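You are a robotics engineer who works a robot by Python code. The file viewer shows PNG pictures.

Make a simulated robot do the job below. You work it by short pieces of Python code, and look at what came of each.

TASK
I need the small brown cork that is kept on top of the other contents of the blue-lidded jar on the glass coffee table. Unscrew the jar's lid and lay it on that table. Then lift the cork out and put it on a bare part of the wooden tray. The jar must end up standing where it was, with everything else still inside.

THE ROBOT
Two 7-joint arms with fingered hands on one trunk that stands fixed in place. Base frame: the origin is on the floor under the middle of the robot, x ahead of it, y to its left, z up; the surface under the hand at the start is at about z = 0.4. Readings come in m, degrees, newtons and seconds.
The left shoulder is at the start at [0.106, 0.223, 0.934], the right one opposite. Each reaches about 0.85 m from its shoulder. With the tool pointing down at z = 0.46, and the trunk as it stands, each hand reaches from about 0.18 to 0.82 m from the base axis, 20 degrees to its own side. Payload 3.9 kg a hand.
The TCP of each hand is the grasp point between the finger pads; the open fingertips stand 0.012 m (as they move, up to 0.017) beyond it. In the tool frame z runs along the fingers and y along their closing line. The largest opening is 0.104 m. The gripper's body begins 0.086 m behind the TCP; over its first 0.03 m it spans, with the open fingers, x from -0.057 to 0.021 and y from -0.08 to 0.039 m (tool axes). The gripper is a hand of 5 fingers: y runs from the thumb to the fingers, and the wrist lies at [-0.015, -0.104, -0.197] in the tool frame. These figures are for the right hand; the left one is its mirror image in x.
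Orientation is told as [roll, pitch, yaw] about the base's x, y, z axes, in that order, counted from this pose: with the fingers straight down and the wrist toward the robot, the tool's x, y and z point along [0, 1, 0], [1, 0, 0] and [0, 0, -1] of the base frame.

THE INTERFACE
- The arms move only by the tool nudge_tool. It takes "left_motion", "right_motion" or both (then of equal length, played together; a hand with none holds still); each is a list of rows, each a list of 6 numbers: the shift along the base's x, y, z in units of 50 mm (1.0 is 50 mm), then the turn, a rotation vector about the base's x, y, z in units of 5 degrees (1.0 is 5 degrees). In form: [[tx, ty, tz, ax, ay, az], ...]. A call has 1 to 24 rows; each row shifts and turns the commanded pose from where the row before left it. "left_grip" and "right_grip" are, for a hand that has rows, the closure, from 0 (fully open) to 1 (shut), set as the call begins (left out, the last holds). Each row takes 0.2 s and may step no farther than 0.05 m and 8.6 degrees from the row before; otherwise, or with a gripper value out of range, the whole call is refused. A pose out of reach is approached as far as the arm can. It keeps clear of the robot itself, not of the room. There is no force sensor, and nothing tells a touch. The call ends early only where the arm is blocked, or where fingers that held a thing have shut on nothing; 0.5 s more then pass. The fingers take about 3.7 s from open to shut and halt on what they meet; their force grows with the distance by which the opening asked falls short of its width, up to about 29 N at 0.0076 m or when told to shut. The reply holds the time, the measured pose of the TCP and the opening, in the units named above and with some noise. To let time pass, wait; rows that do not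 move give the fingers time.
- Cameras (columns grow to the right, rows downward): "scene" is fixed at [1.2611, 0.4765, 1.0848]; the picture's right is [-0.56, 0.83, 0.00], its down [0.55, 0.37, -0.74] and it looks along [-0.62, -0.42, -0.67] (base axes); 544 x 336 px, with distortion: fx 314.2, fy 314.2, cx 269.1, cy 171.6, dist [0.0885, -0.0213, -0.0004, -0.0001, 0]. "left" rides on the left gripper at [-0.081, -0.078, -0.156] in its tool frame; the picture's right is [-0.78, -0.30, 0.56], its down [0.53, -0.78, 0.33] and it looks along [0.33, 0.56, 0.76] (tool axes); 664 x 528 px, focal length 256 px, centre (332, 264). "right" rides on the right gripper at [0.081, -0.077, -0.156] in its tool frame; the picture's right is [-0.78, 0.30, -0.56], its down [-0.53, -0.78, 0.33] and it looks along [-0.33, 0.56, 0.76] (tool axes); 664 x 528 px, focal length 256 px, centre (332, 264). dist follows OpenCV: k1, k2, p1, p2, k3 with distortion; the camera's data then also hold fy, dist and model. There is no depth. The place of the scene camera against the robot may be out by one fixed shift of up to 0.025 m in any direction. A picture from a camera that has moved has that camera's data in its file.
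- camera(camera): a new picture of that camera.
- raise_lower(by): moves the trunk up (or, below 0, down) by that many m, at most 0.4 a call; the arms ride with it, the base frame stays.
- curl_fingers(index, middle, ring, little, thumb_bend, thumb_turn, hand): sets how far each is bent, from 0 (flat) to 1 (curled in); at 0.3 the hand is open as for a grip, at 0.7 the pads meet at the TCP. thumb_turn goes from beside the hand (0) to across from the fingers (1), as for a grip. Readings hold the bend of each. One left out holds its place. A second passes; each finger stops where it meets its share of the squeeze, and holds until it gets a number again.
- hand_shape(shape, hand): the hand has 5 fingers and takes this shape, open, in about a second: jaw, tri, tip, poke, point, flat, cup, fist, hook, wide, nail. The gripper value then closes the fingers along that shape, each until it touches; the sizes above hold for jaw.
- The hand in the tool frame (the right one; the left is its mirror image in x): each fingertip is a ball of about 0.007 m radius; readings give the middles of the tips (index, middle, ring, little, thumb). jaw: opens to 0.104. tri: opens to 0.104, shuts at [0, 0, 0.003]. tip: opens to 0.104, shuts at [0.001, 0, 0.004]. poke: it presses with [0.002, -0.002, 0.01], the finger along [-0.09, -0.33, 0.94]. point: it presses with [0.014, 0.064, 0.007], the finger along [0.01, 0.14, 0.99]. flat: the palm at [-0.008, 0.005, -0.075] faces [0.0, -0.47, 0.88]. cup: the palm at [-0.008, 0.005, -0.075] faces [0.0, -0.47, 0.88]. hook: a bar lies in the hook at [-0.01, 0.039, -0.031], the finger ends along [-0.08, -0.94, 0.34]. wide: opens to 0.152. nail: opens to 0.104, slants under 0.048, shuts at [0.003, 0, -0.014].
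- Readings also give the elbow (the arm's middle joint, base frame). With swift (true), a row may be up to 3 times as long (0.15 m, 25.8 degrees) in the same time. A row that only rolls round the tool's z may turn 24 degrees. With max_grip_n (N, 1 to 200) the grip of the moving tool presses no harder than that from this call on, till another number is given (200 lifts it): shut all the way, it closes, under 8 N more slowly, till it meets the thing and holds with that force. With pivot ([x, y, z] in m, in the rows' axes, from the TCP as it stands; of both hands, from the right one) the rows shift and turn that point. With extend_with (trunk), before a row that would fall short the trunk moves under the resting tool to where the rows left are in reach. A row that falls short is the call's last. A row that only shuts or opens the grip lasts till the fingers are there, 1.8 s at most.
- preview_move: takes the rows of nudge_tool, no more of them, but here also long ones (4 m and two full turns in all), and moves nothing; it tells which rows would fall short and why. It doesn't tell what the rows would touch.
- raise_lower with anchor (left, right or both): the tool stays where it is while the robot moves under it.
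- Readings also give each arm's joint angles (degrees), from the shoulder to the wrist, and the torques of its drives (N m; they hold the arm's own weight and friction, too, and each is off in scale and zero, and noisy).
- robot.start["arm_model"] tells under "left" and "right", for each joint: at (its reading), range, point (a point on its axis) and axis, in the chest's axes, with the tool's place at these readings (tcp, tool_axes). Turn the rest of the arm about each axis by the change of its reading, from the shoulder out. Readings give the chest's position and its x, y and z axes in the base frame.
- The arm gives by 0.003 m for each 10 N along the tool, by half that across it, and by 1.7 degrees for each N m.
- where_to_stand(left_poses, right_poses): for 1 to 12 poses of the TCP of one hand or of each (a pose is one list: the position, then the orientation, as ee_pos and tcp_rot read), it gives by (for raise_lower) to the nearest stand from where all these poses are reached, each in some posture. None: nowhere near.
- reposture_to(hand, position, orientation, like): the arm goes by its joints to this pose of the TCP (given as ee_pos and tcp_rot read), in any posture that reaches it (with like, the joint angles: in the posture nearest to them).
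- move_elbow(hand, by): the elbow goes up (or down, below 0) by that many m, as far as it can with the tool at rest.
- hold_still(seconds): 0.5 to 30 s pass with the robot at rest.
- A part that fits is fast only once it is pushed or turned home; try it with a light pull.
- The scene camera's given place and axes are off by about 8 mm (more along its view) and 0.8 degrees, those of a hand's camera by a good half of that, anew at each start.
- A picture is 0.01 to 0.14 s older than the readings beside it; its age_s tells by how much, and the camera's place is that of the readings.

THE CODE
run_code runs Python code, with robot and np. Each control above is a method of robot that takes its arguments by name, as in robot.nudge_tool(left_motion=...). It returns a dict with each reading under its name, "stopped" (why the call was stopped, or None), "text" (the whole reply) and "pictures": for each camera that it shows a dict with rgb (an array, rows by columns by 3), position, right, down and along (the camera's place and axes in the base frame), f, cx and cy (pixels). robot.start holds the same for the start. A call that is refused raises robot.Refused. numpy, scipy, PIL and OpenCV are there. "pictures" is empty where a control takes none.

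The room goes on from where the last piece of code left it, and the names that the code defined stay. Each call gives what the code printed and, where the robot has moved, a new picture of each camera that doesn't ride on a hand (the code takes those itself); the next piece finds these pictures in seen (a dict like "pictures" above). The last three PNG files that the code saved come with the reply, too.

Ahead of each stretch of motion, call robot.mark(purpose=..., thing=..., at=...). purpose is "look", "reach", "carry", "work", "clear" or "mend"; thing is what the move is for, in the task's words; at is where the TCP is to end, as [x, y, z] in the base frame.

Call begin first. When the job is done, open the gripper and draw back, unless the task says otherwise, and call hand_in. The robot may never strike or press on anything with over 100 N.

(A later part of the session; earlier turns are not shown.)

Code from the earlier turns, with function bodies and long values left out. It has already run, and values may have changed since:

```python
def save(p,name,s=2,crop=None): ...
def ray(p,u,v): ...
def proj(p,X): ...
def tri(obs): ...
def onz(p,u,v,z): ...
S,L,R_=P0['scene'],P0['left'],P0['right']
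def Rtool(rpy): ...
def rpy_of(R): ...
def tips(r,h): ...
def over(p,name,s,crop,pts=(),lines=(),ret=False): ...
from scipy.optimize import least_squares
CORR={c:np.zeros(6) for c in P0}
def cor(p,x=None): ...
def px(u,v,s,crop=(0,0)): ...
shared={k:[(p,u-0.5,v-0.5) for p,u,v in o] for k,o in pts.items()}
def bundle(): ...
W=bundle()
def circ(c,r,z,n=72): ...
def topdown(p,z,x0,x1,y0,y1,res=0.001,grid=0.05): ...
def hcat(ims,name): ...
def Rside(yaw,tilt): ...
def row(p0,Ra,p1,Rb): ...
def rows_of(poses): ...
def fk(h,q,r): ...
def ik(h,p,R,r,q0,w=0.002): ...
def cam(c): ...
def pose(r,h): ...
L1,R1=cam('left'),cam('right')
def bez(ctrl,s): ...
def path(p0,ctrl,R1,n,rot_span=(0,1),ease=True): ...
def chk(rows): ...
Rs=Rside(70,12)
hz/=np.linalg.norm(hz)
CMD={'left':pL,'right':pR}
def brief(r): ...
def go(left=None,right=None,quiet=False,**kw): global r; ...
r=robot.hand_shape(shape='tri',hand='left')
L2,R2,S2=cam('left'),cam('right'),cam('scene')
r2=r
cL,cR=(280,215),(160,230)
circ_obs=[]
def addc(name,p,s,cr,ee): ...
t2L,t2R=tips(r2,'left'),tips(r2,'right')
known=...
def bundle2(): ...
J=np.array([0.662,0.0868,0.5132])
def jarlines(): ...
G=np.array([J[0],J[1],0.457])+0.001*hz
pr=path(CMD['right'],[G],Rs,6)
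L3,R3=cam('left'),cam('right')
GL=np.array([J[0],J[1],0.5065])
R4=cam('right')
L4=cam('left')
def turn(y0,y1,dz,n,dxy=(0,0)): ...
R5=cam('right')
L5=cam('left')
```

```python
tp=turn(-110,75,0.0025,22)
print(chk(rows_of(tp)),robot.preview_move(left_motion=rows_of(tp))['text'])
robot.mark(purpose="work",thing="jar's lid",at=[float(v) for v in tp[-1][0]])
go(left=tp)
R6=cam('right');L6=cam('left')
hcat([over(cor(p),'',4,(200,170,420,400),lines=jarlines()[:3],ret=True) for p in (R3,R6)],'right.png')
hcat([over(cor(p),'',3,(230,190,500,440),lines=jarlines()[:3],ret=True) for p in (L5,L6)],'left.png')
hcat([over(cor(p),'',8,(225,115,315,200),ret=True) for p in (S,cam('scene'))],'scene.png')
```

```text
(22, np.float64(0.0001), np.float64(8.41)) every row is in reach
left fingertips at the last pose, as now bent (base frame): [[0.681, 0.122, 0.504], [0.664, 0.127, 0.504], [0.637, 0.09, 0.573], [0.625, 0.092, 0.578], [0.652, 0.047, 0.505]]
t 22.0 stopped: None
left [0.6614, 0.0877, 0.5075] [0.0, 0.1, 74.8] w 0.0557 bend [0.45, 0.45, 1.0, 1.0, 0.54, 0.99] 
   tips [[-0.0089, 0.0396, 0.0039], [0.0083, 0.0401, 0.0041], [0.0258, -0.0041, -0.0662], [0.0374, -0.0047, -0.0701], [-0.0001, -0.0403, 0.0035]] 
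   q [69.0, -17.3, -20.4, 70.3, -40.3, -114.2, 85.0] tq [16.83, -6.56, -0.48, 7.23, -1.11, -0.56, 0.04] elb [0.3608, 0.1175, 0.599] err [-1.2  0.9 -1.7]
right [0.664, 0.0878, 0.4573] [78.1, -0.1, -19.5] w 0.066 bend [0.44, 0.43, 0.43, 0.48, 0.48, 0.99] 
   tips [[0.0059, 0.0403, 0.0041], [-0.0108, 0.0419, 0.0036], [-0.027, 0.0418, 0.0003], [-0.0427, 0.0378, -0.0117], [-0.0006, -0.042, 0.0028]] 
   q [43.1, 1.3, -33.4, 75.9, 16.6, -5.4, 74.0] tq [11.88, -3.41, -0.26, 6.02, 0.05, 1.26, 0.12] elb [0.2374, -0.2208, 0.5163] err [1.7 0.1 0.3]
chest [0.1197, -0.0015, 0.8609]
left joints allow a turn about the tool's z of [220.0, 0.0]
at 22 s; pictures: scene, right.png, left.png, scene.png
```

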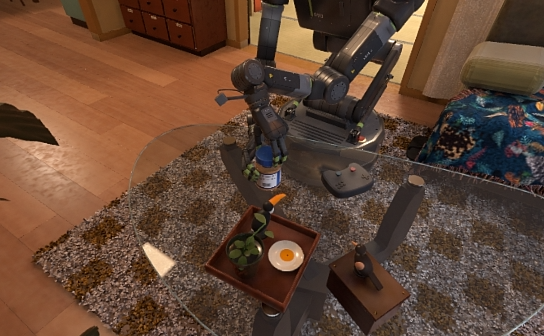

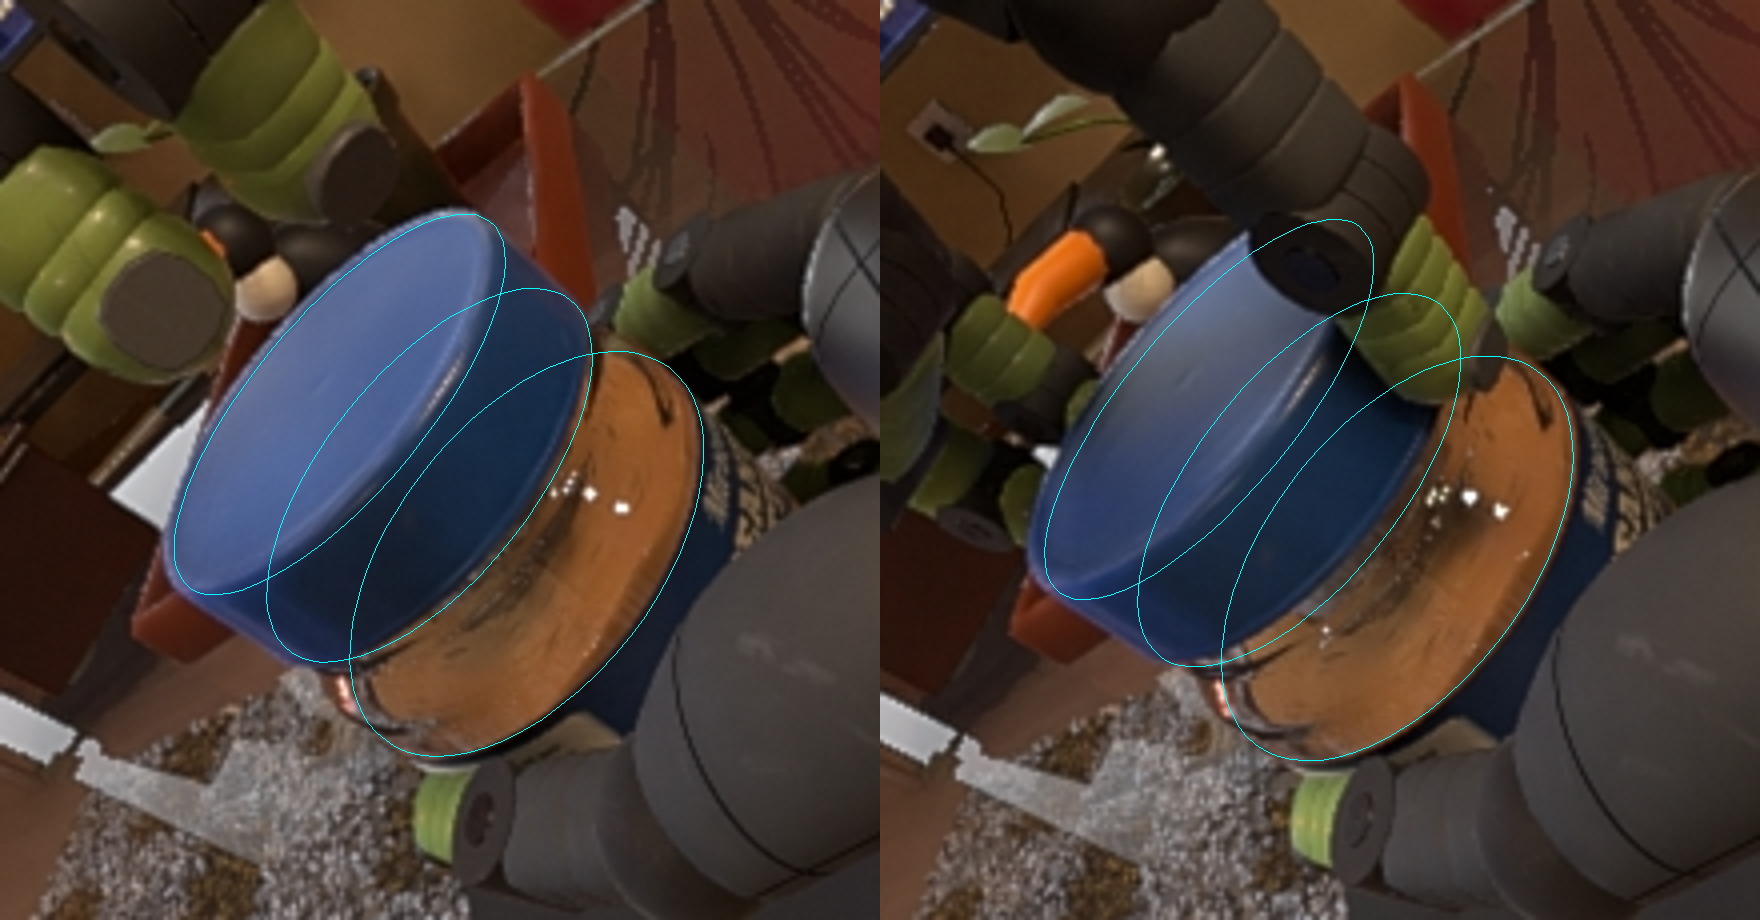

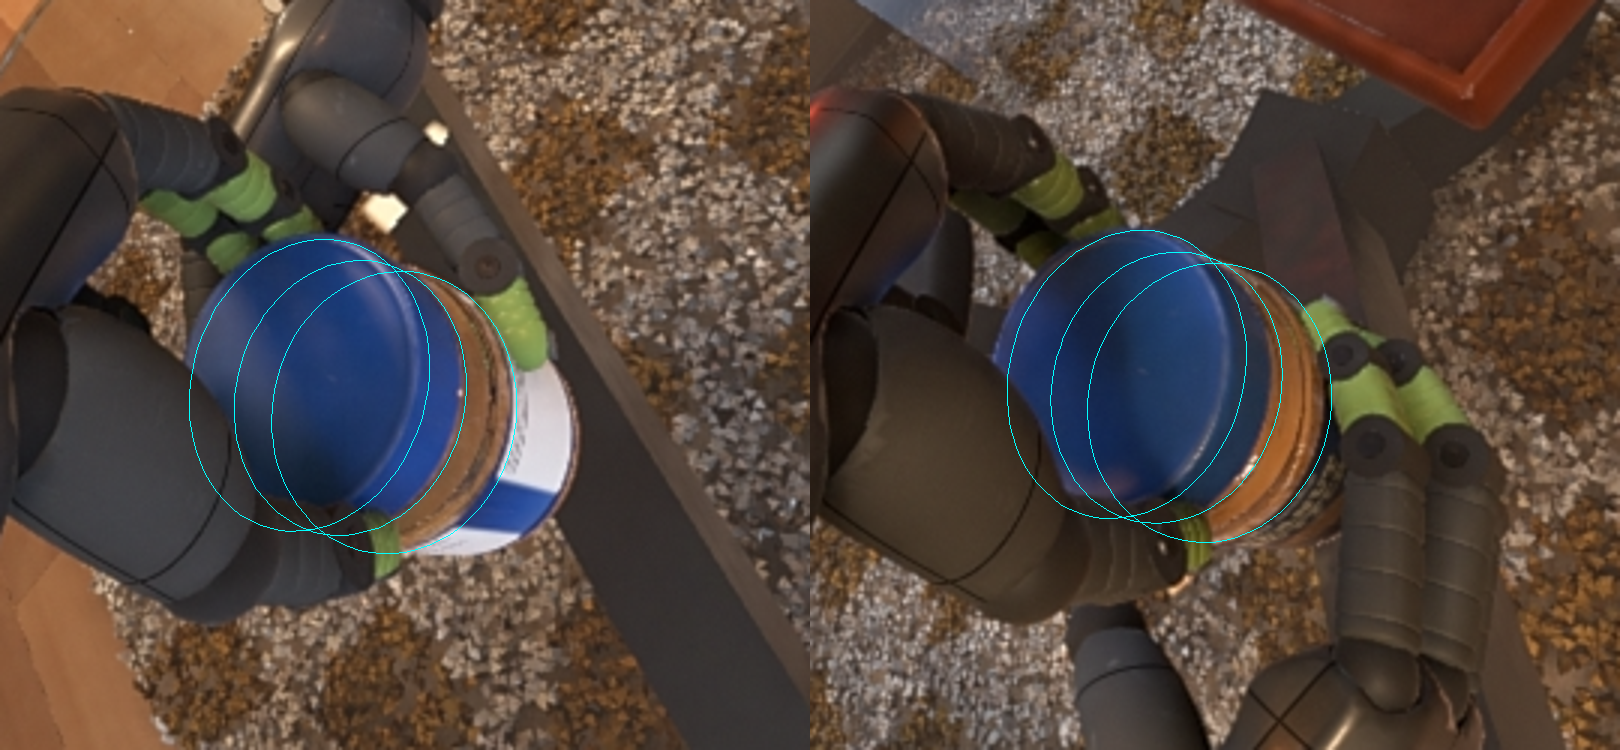

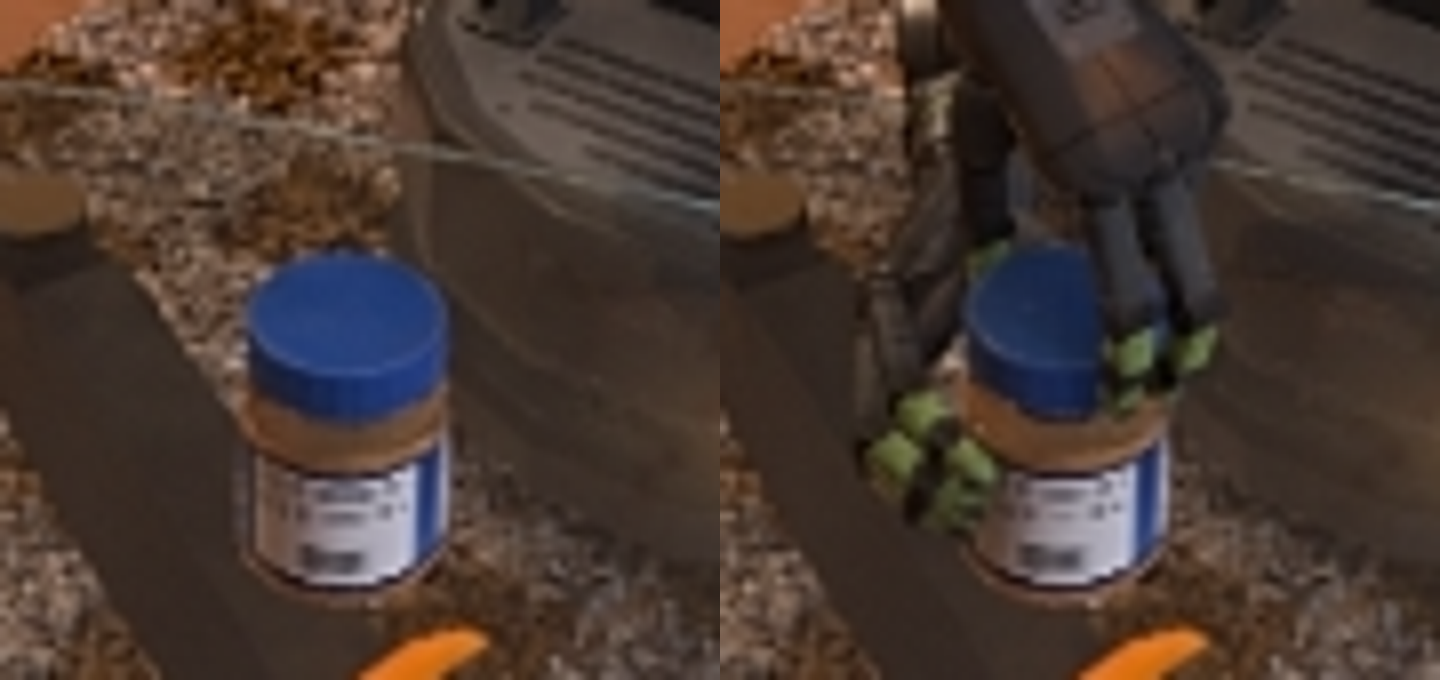

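```python
tp=turn(75,-135,0,12)
pv=robot.preview_move(left_motion=rows_of(tp))['text'];print(pv);assert pv.startswith('every')
robot.mark(purpose="work",thing="jar's lid",at=[float(v) for v in tp[-1][0]])
go(left=[CMD['left']]*2,left_grip=0.12)
assert r['left_gripper_width']>0.082
go(left=tp)
assert not r['stopped']
R7=cam('right')
go(left=[CMD['left']]*2,left_grip=1.0)
tp=turn(-135,65,0.0025,24)
pv=robot.preview_move(left_motion=rows_of(tp))['text'];print(pv);assert pv.startswith('every')
go(left=tp)
R8=cam('right');L8=cam('left')
hcat([over(cor(p),'',4,(200,170,420,400),lines=jarlines()[:3],ret=True) for p in (R7,R8)],'right.png')
hcat([over(cor(p),'',3,(230,190,500,440),lines=jarlines()[:3],ret=True) for p in (L6,L8)],'left.png')
hcat([over(cor(p),'',8,(225,115,315,200),ret=True) for p in (S,cam('scene'))],'scene.png')
```

```text
every row is in reach
left fingertips at the last pose, as now bent (base frame): [[0.627, 0.065, 0.504], [0.64, 0.052, 0.504], [0.682, 0.072, 0.574], [0.691, 0.064, 0.578], [0.69, 0.115, 0.505]]
t 23.8 stopped: None
left [0.6624, 0.087, 0.5067] [0.0, 0.2, 74.8] w 0.0914 bend [0.35, 0.35, 0.95, 0.97, 0.35, 0.98] 
   tips [[-0.0087, 0.0538, 0.0045], [0.0078, 0.0531, 0.0037], [0.0247, -0.006, -0.0564], [0.0369, -0.0078, -0.0618], [0.0002, -0.054, 0.0027]] 
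   q [69.2, -17.4, -20.3, 70.2, -40.3, -114.1, 84.9] tq [16.14, -5.02, -0.43, 6.09, -0.7, 0.13, 0.0] elb [0.3608, 0.1175, 0.599] err [-0.2  0.2 -2.5]
right [0.6635, 0.0878, 0.458] [78.1, 0.1, -19.7] w 0.066 bend [0.44, 0.43, 0.43, 0.49, 0.48, 0.99] 
   tips [[0.0059, 0.0403, 0.0041], [-0.0108, 0.0419, 0.0036], [-0.0267, 0.0426, -0.0002], [-0.0426, 0.0373, -0.0121], [-0.0006, -0.042, 0.0028]] 
   q [43.1, 1.1, -33.2, 75.8, 16.6, -5.6, 74.0] tq [11.35, -3.96, -0.16, 6.45, -0.12, 1.32, 0.0] elb [0.2406, -0.2193, 0.5143] err [1.2 0.1 1. ]
chest [0.1191, -0.002, 0.8605]
left joints allow a turn about the tool's z of [220.0, 0.0]
t 26.9 stopped: None
left [0.6623, 0.0876, 0.5069] [0.1, 0.0, -135.2] w 0.0909 bend [0.35, 0.35, 0.95, 0.96, 0.35, 0.98] 
   tips [[-0.0087, 0.0538, 0.0045], [0.0078, 0.0531, 0.0037], [0.0255, -0.0066, -0.0552], [0.0362, -0.0084, -0.0622], [0.0002, -0.054, 0.0027]] 
   q [96.7, 6.3, -50.3, 35.5, 81.6, -104.0, -110.0] tq [21.02, -1.05, 3.56, 4.25, 0.66, -0.08, 0.02] elb [0.4539, 0.2457, 0.7105] err [-0.3  0.8 -2.3]
right [0.6636, 0.088, 0.458] [78.1, 0.1, -19.7] w 0.066 bend [0.44, 0.43, 0.43, 0.49, 0.48, 0.99] 
   tips [[0.0059, 0.0403, 0.0041], [-0.0108, 0.0419, 0.0036], [-0.0267, 0.0426, -0.0002], [-0.0426, 0.0373, -0.0121], [-0.0006, -0.042, 0.0028]] 
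   q [43.0, 1.1, -33.1, 76.0, 16.5, -5.7, 74.0] tq [11.56, -4.02, -0.7, 6.86, -0.05, 1.33, 0.02] elb [0.2396, -0.2185, 0.5166] err [1.3 0.3 1. ]
chest [0.1195, 0.0011, 0.8612]
left joints allow a turn about the tool's z of [10.0, -190.0]
t 28.9 stopped: None
left [0.6636, 0.0867, 0.5067] [0.0, 0.1, -134.9] w 0.0604 bend [0.45, 0.45, 0.98, 0.99, 0.49, 0.99] 
   tips [[-0.0091, 0.039, 0.0038], [0.0095, 0.0388, 0.0043], [0.0251, -0.0073, -0.0595], [0.0366, -0.0083, -0.0663], [0.0002, -0.0411, 0.003]] 
   q [96.7, 6.3, -50.3, 35.4, 81.5, -103.9, -109.9] tq [20.3, -1.08, 3.53, 4.95, 0.78, -0.41, 0.07] elb [0.4539, 0.2457, 0.7105] err [ 1.  -0.1 -2.5]
right [0.6636, 0.0881, 0.458] [78.1, 0.0, -19.7] w 0.066 bend [0.44, 0.43, 0.43, 0.49, 0.48, 0.99] 
   tips [[0.0059, 0.0403, 0.0041], [-0.0108, 0.0419, 0.0036], [-0.0267, 0.0426, -0.0002], [-0.0426, 0.0373, -0.0121], [-0.0006, -0.042, 0.0028]] 
   q [43.0, 1.0, -33.1, 76.0, 16.4, -5.6, 73.9] tq [11.2, -4.26, 0.12, 6.86, -0.15, 1.36, 0.02] elb [0.2396, -0.2185, 0.5166] err [1.3 0.4 1. ]
chest [0.1196, 0.001, 0.8611]
left joints allow a turn about the tool's z of [10.0, -190.0]
every row is in reach
left fingertips at the last pose, as now bent (base frame): [[0.687, 0.118, 0.507], [0.671, 0.126, 0.507], [0.637, 0.091, 0.571], [0.626, 0.095, 0.577], [0.645, 0.05, 0.508]]
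t 34.3 stopped: None
left [0.6617, 0.0877, 0.5122] [0.2, 0.2, 65.0] w 0.057 bend [0.45, 0.45, 1.0, 1.0, 0.52, 1.0] 
   tips [[-0.0091, 0.039, 0.0038], [0.0095, 0.0388, 0.0043], [0.0249, -0.0048, -0.0656], [0.0369, -0.0067, -0.0714], [0.0002, -0.0411, 0.003]] 
   q [69.0, -10.6, -28.9, 76.5, -29.6, -114.8, 81.0] tq [15.51, -5.97, 0.29, 6.16, -0.23, -0.3, -0.01] elb [0.3645, 0.1532, 0.587] err [-0.9  0.9  0.5]
right [0.6636, 0.0867, 0.458] [78.2, 0.0, -19.6] w 0.0656 bend [0.44, 0.43, 0.43, 0.49, 0.48, 0.99] 
   tips [[0.0059, 0.0403, 0.0041], [-0.0108, 0.0419, 0.0036], [-0.0277, 0.0427, 0.0001], [-0.0423, 0.0368, -0.0118], [-0.0006, -0.042, 0.0028]] 
   q [43.2, 1.1, -33.3, 75.8, 16.6, -5.5, 74.0] tq [11.71, -4.57, -0.67, 6.33, -0.1, 1.27, 0.0] elb [0.2399, -0.2178, 0.5159] err [ 1.3 -1.   1. ]
chest [0.1193, 0.0008, 0.8611]
left joints allow a turn about the tool's z of [210.0, -10.0]
at 34 s; pictures: scene, right.png, left.png, scene.png
```

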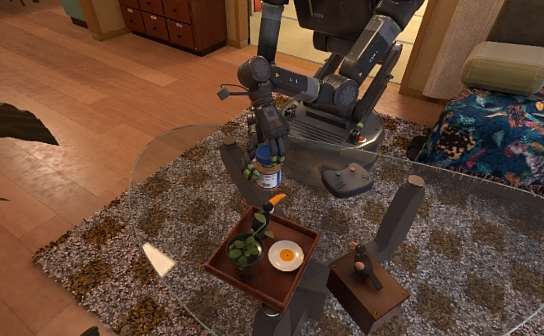

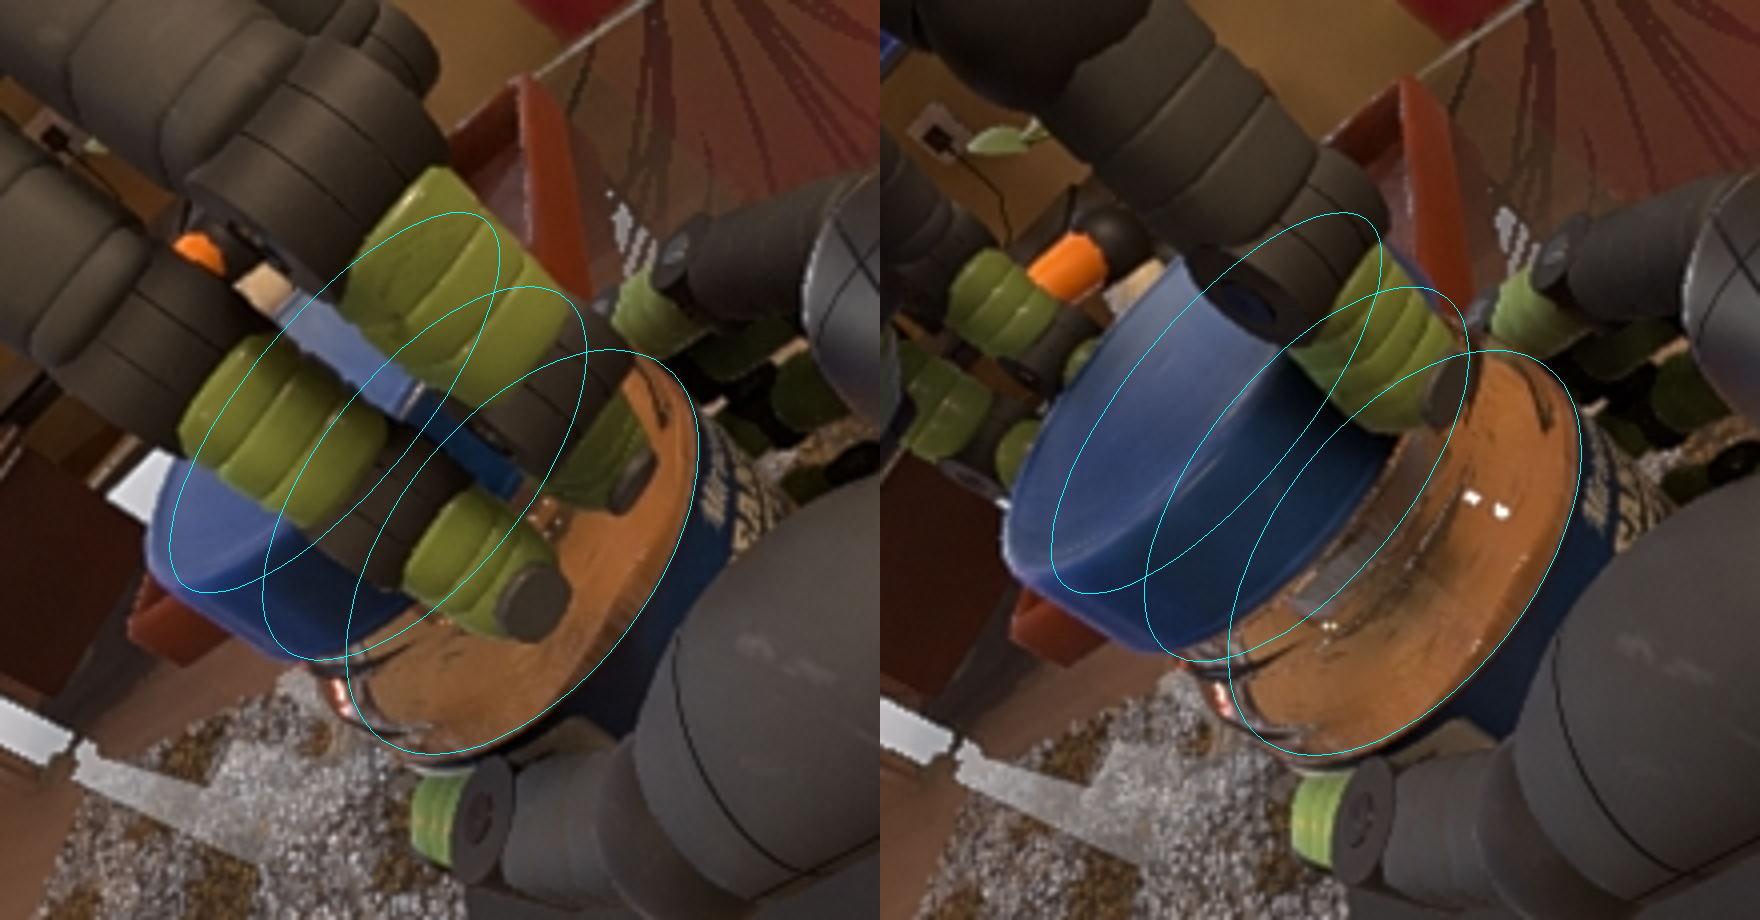

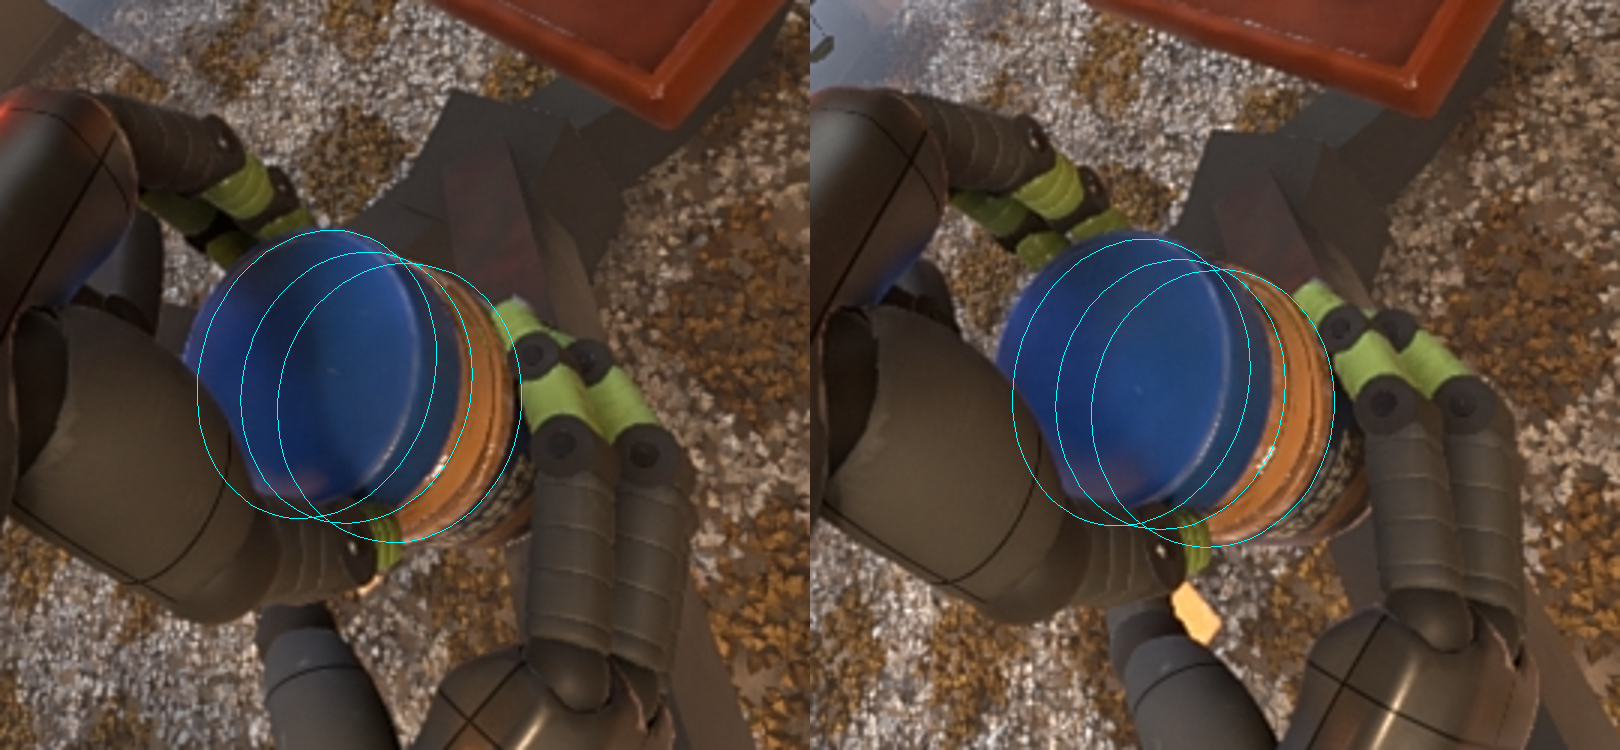

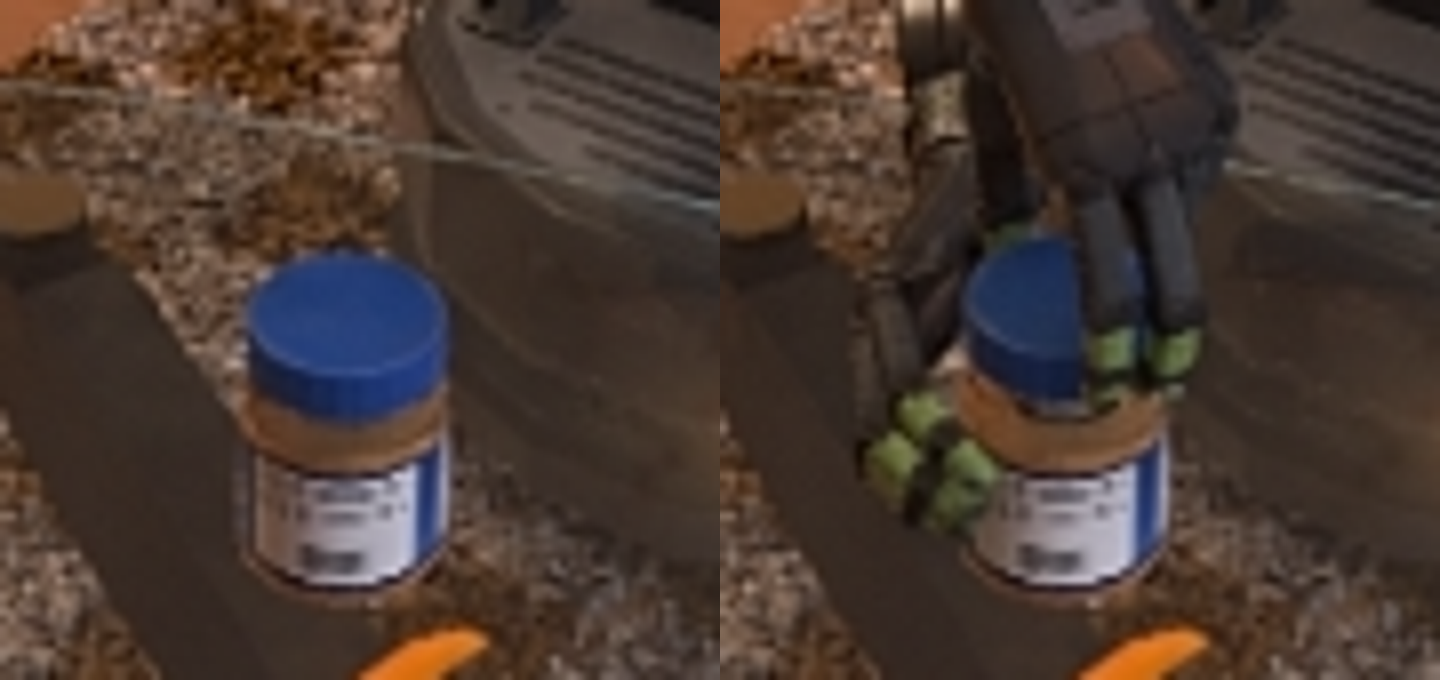

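```python
tp=turn(65,65,0.007,2)
pv=robot.preview_move(left_motion=rows_of(turn(65,65,0.035,5)))['text'];print(pv)
robot.mark(purpose="carry",thing="jar's lid",at=[float(v) for v in tp[-1][0]])
go(left=tp)
R9=cam('right')
hcat([over(cor(p),'',4,(200,170,420,400),lines=jarlines()[:3],ret=True) for p in (R8,R9)],'right.png')
```

```text
every row is in reach
left fingertips at the last pose, as now bent (base frame): [[0.687, 0.118, 0.542], [0.671, 0.126, 0.542], [0.638, 0.094, 0.612], [0.626, 0.097, 0.617], [0.645, 0.05, 0.543]]
t 35.2 stopped: None
left [0.661, 0.0885, 0.5177] [0.3, 0.2, 64.9] w 0.0563 bend [0.45, 0.47, 1.0, 1.0, 0.52, 1.0] 
   tips [[-0.0091, 0.039, 0.0038], [0.0089, 0.038, 0.003], [0.0249, -0.0048, -0.0656], [0.0369, -0.0067, -0.0714], [0.0012, -0.0401, 0.0028]] 
   q [68.4, -12.3, -26.4, 77.3, -33.1, -114.7, 78.2] tq [15.6, -5.45, -0.51, 6.72, -0.28, 0.32, -0.03] elb [0.3631, 0.1446, 0.5887] err [-1.6  1.7 -1. ]
right [0.6639, 0.0863, 0.458] [78.2, 0.1, -19.7] w 0.0656 bend [0.44, 0.43, 0.43, 0.49, 0.48, 0.99] 
   tips [[0.0059, 0.0403, 0.0041], [-0.0108, 0.0419, 0.0036], [-0.0289, 0.0418, 0.0002], [-0.0424, 0.0365, -0.0121], [0.0011, -0.0416, 0.0032]] 
   q [43.2, 1.0, -33.2, 76.0, 16.6, -5.7, 74.0] tq [11.52, -4.94, -1.2, 6.61, -0.01, 1.16, -0.05] elb [0.2425, -0.2205, 0.5138] err [ 1.6 -1.4  1. ]
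chest [0.1194, 0.0007, 0.8607]
left joints allow a turn about the tool's z of [220.0, -10.0]
at 35 s; pictures: scene, right.png
```

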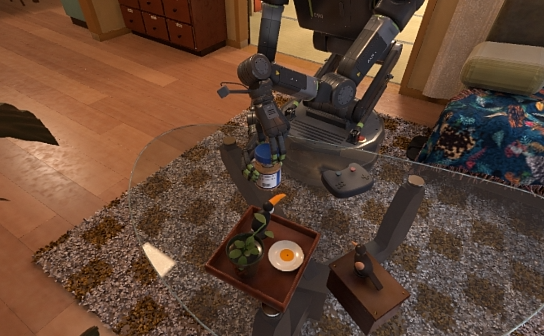

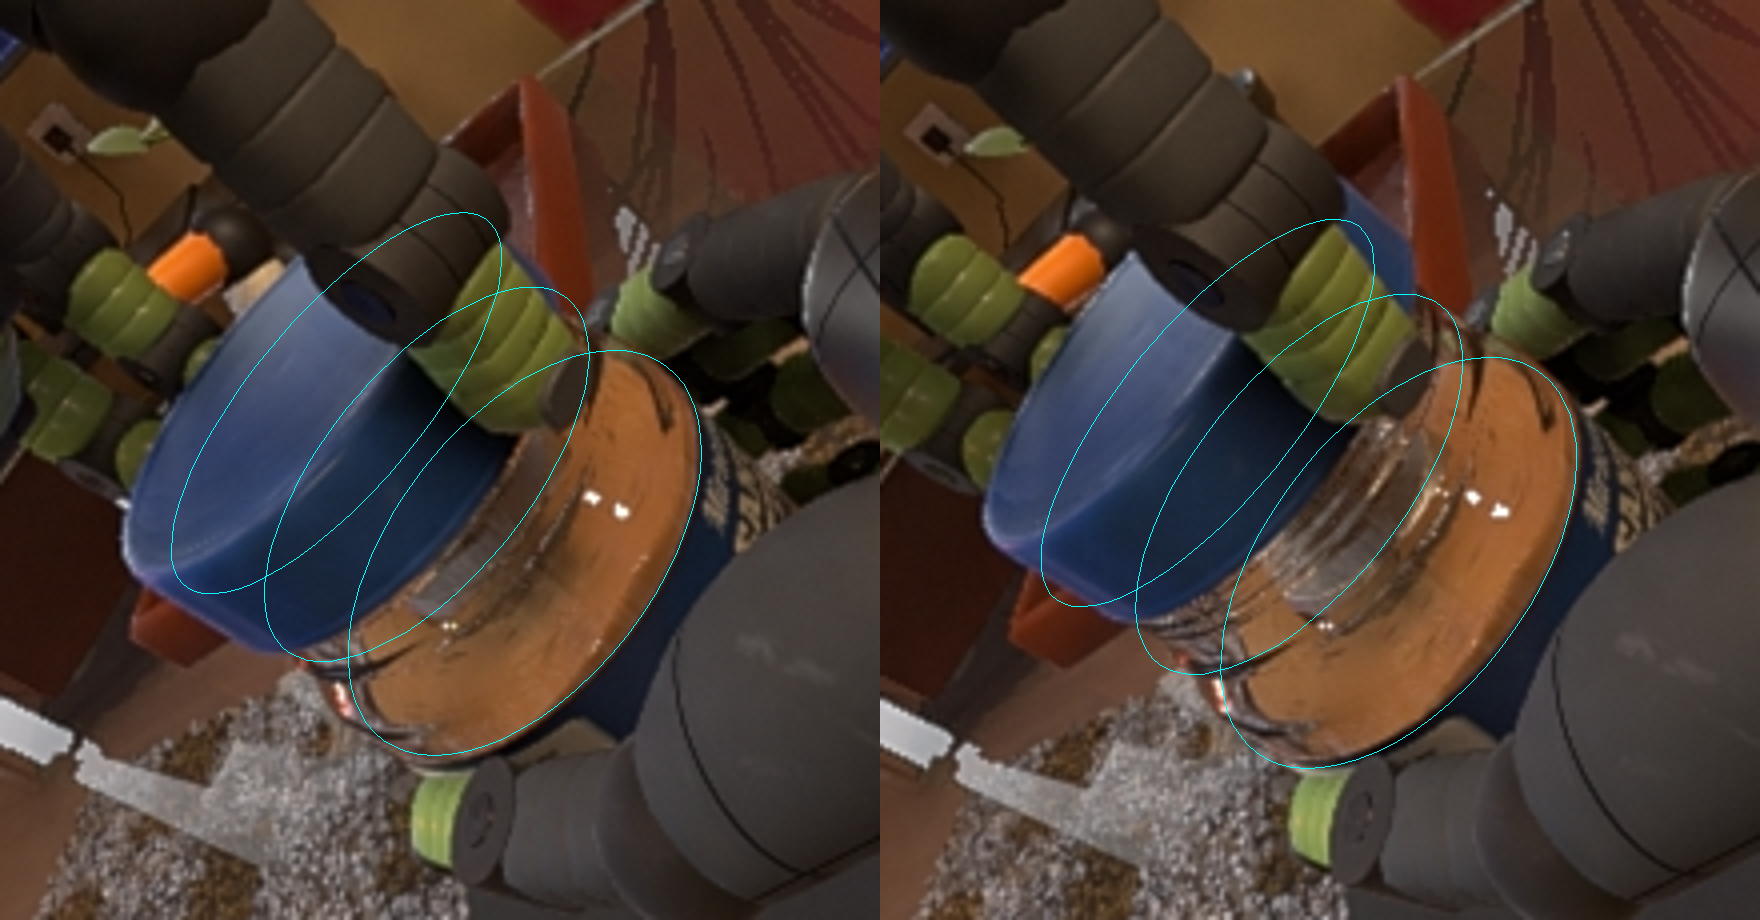

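```python
print(tri([(cor(R2),*px(957,303,6,cR)),(cor(L8),*px(617,116,3,(230,190))),(cor(R_),*px(768,107,8,(60,180))),(cor(L6),*px(668,130,3,(230,190))),(cor(R1),*px(313,340,2))]))
L9=cam('left')
A=W['trayA']
ims=[]
for p in (R2,L9,R1,L1,L6):
    u,v=proj(cor(p),[A[0],A[1],0.41])[0].astype(int)
    ims.append(over(cor(p),'',7,(u-25,v-25,u+25,v+25),pts=[[A[0],A[1],z] for z in (0.39,0.40,0.41,A[2])],ret=True))
hcat(ims,'a.png')
PL=np.array([0.675,0.255,0.4145])
p0=CMD['left']
tp=path(p0,[p0[0]+[0,0,0.05],p0[0]+[0,0.0,0.075],PL+[0,0,0.19],PL+[0,0,0.06],PL+[0,0,0.015],PL],Rtool([0,0,30]),18,(0.15,0.8))
print(chk(rows_of(tp)));print(np.array([p for p,_ in tp]).round(3))
print(robot.preview_move(left_motion=rows_of(tp))['text'])
over(cor(L1),'left.png',2,None,lines=[circ(PL,.036,.40),circ(PL,.065,.40)])
```

```text
(array([0.7837, 0.1161, 0.4021]), [0.0012, 0.0016, 0.0024, 0.0023, 0.0009])
(18, np.float64(0.0274), np.float64(3.73))
[[0.663 0.087 0.519]
 [0.663 0.087 0.528]
 [0.663 0.088 0.539]
 [0.663 0.091 0.549]
 [0.663 0.099 0.559]
 [0.664 0.111 0.567]
 [0.666 0.129 0.57 ]
 [0.667 0.15  0.569]
 [0.669 0.174 0.561]
 [0.671 0.197 0.547]
 [0.672 0.217 0.529]
 [0.673 0.233 0.507]
 [0.674 0.244 0.485]
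 [0.675 0.25  0.464]
 [0.675 0.253 0.446]
 [0.675 0.255 0.433]
 [0.675 0.255 0.424]
 [0.675 0.255 0.418]
 [0.675 0.255 0.414]]
every row is in reach
left fingertips at the last pose, as now bent (base frame): [[0.713, 0.267, 0.41], [0.703, 0.282, 0.411], [0.659, 0.275, 0.48], [0.651, 0.284, 0.485], [0.639, 0.236, 0.411]]
at 35 s; pictures: scene, a.png, left.png
```

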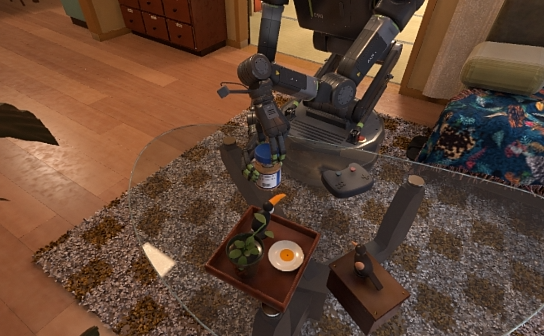

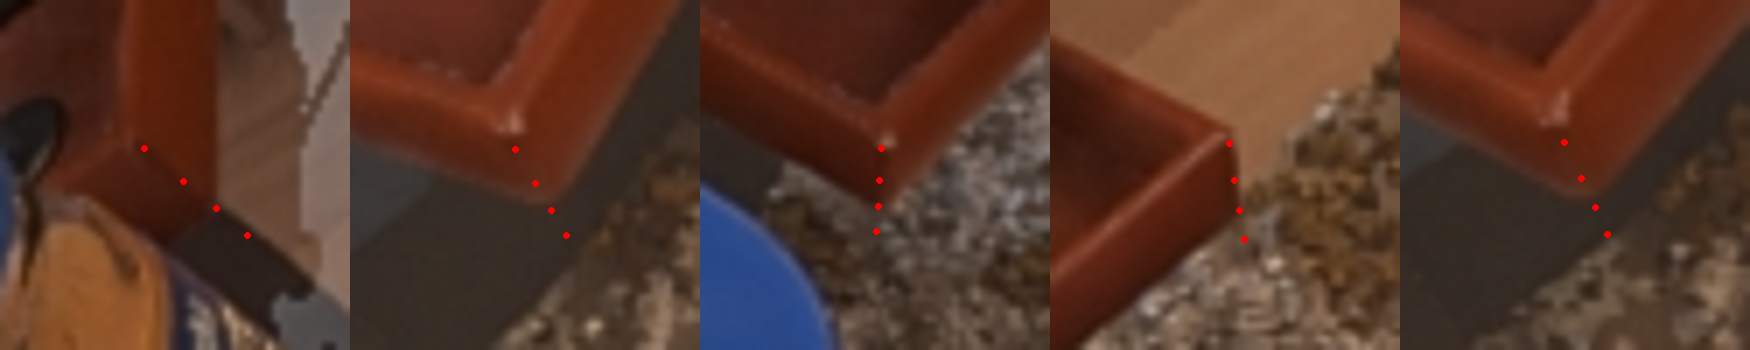

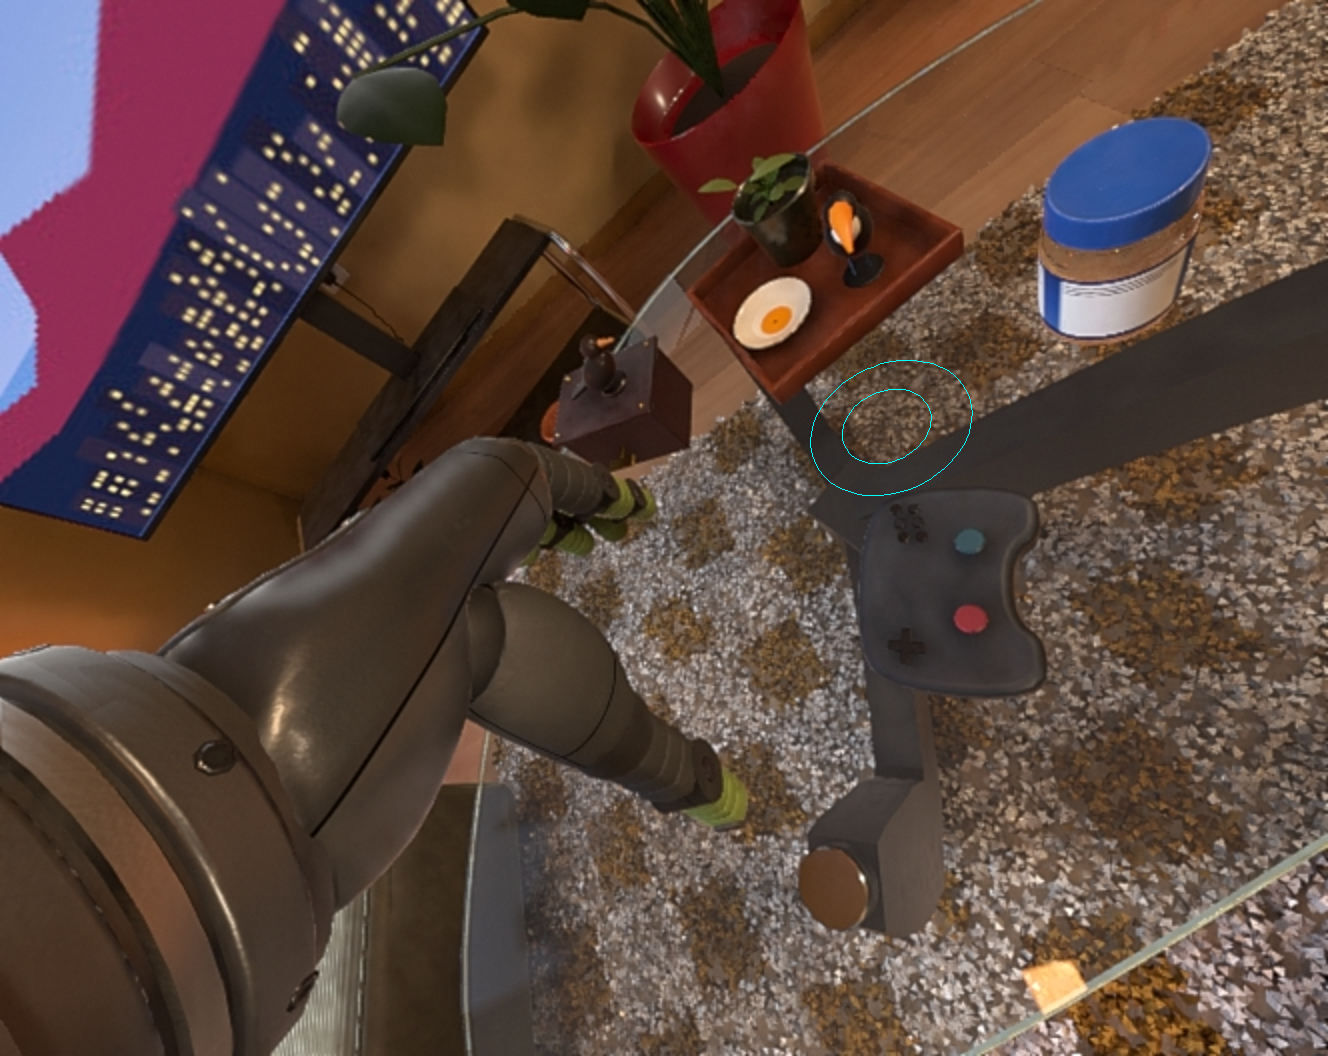

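```python
robot.mark(purpose="carry",thing="jar's lid",at=[float(v) for v in PL])
go(left=tp)
R10,L10,S10=cam('right'),cam('left'),cam('scene')
over(cor(R10),'right.png',6,(230,200,410,380))
over(cor(L10),'left.png',2,None,lines=[circ(r['left_ee_pos'],.0356,r['left_ee_pos'][2]-.010),circ(r['left_ee_pos'],.0353,r['left_ee_pos'][2]+.0093)])
over(cor(S10),'scene.png',8,(225,125,375,255))
```

```text
t 39.2 stopped: None
left [0.6731, 0.2574, 0.4147] [-0.1, 0.4, 29.7] w 0.0555 bend [0.45, 0.47, 1.0, 1.0, 0.53, 1.0] 
   tips [[-0.0091, 0.039, 0.0038], [0.008, 0.0387, 0.0039], [0.0249, -0.0048, -0.0656], [0.0369, -0.0067, -0.0714], [0.002, -0.0403, 0.0024]] 
   q [52.4, 14.6, -17.8, 88.2, -6.0, -79.2, 46.2] tq [13.25, 1.61, 2.31, 6.57, -0.57, 0.62, 0.05] elb [0.2887, 0.2996, 0.542] err [-1.9  2.4  0.2]
right [0.6637, 0.087, 0.4578] [77.9, 0.0, -19.6] w 0.0656 bend [0.44, 0.43, 0.43, 0.49, 0.48, 0.99] 
   tips [[0.0059, 0.0403, 0.0041], [-0.0108, 0.0419, 0.0036], [-0.028, 0.0427, -0.0004], [-0.0424, 0.0365, -0.0121], [-0.0001, -0.0423, 0.0029]] 
   q [43.2, 0.9, -33.1, 75.8, 16.5, -5.6, 73.9] tq [11.59, -4.73, -1.07, 6.86, -0.01, 1.41, 0.05] elb [0.2388, -0.2191, 0.5153] err [ 1.4 -0.7  0.8]
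chest [0.1192, -0.0003, 0.861]
left joints allow a turn about the tool's z of [140.0, -100.0]
at 39 s; pictures: scene, right.png, left.png, scene.png
```

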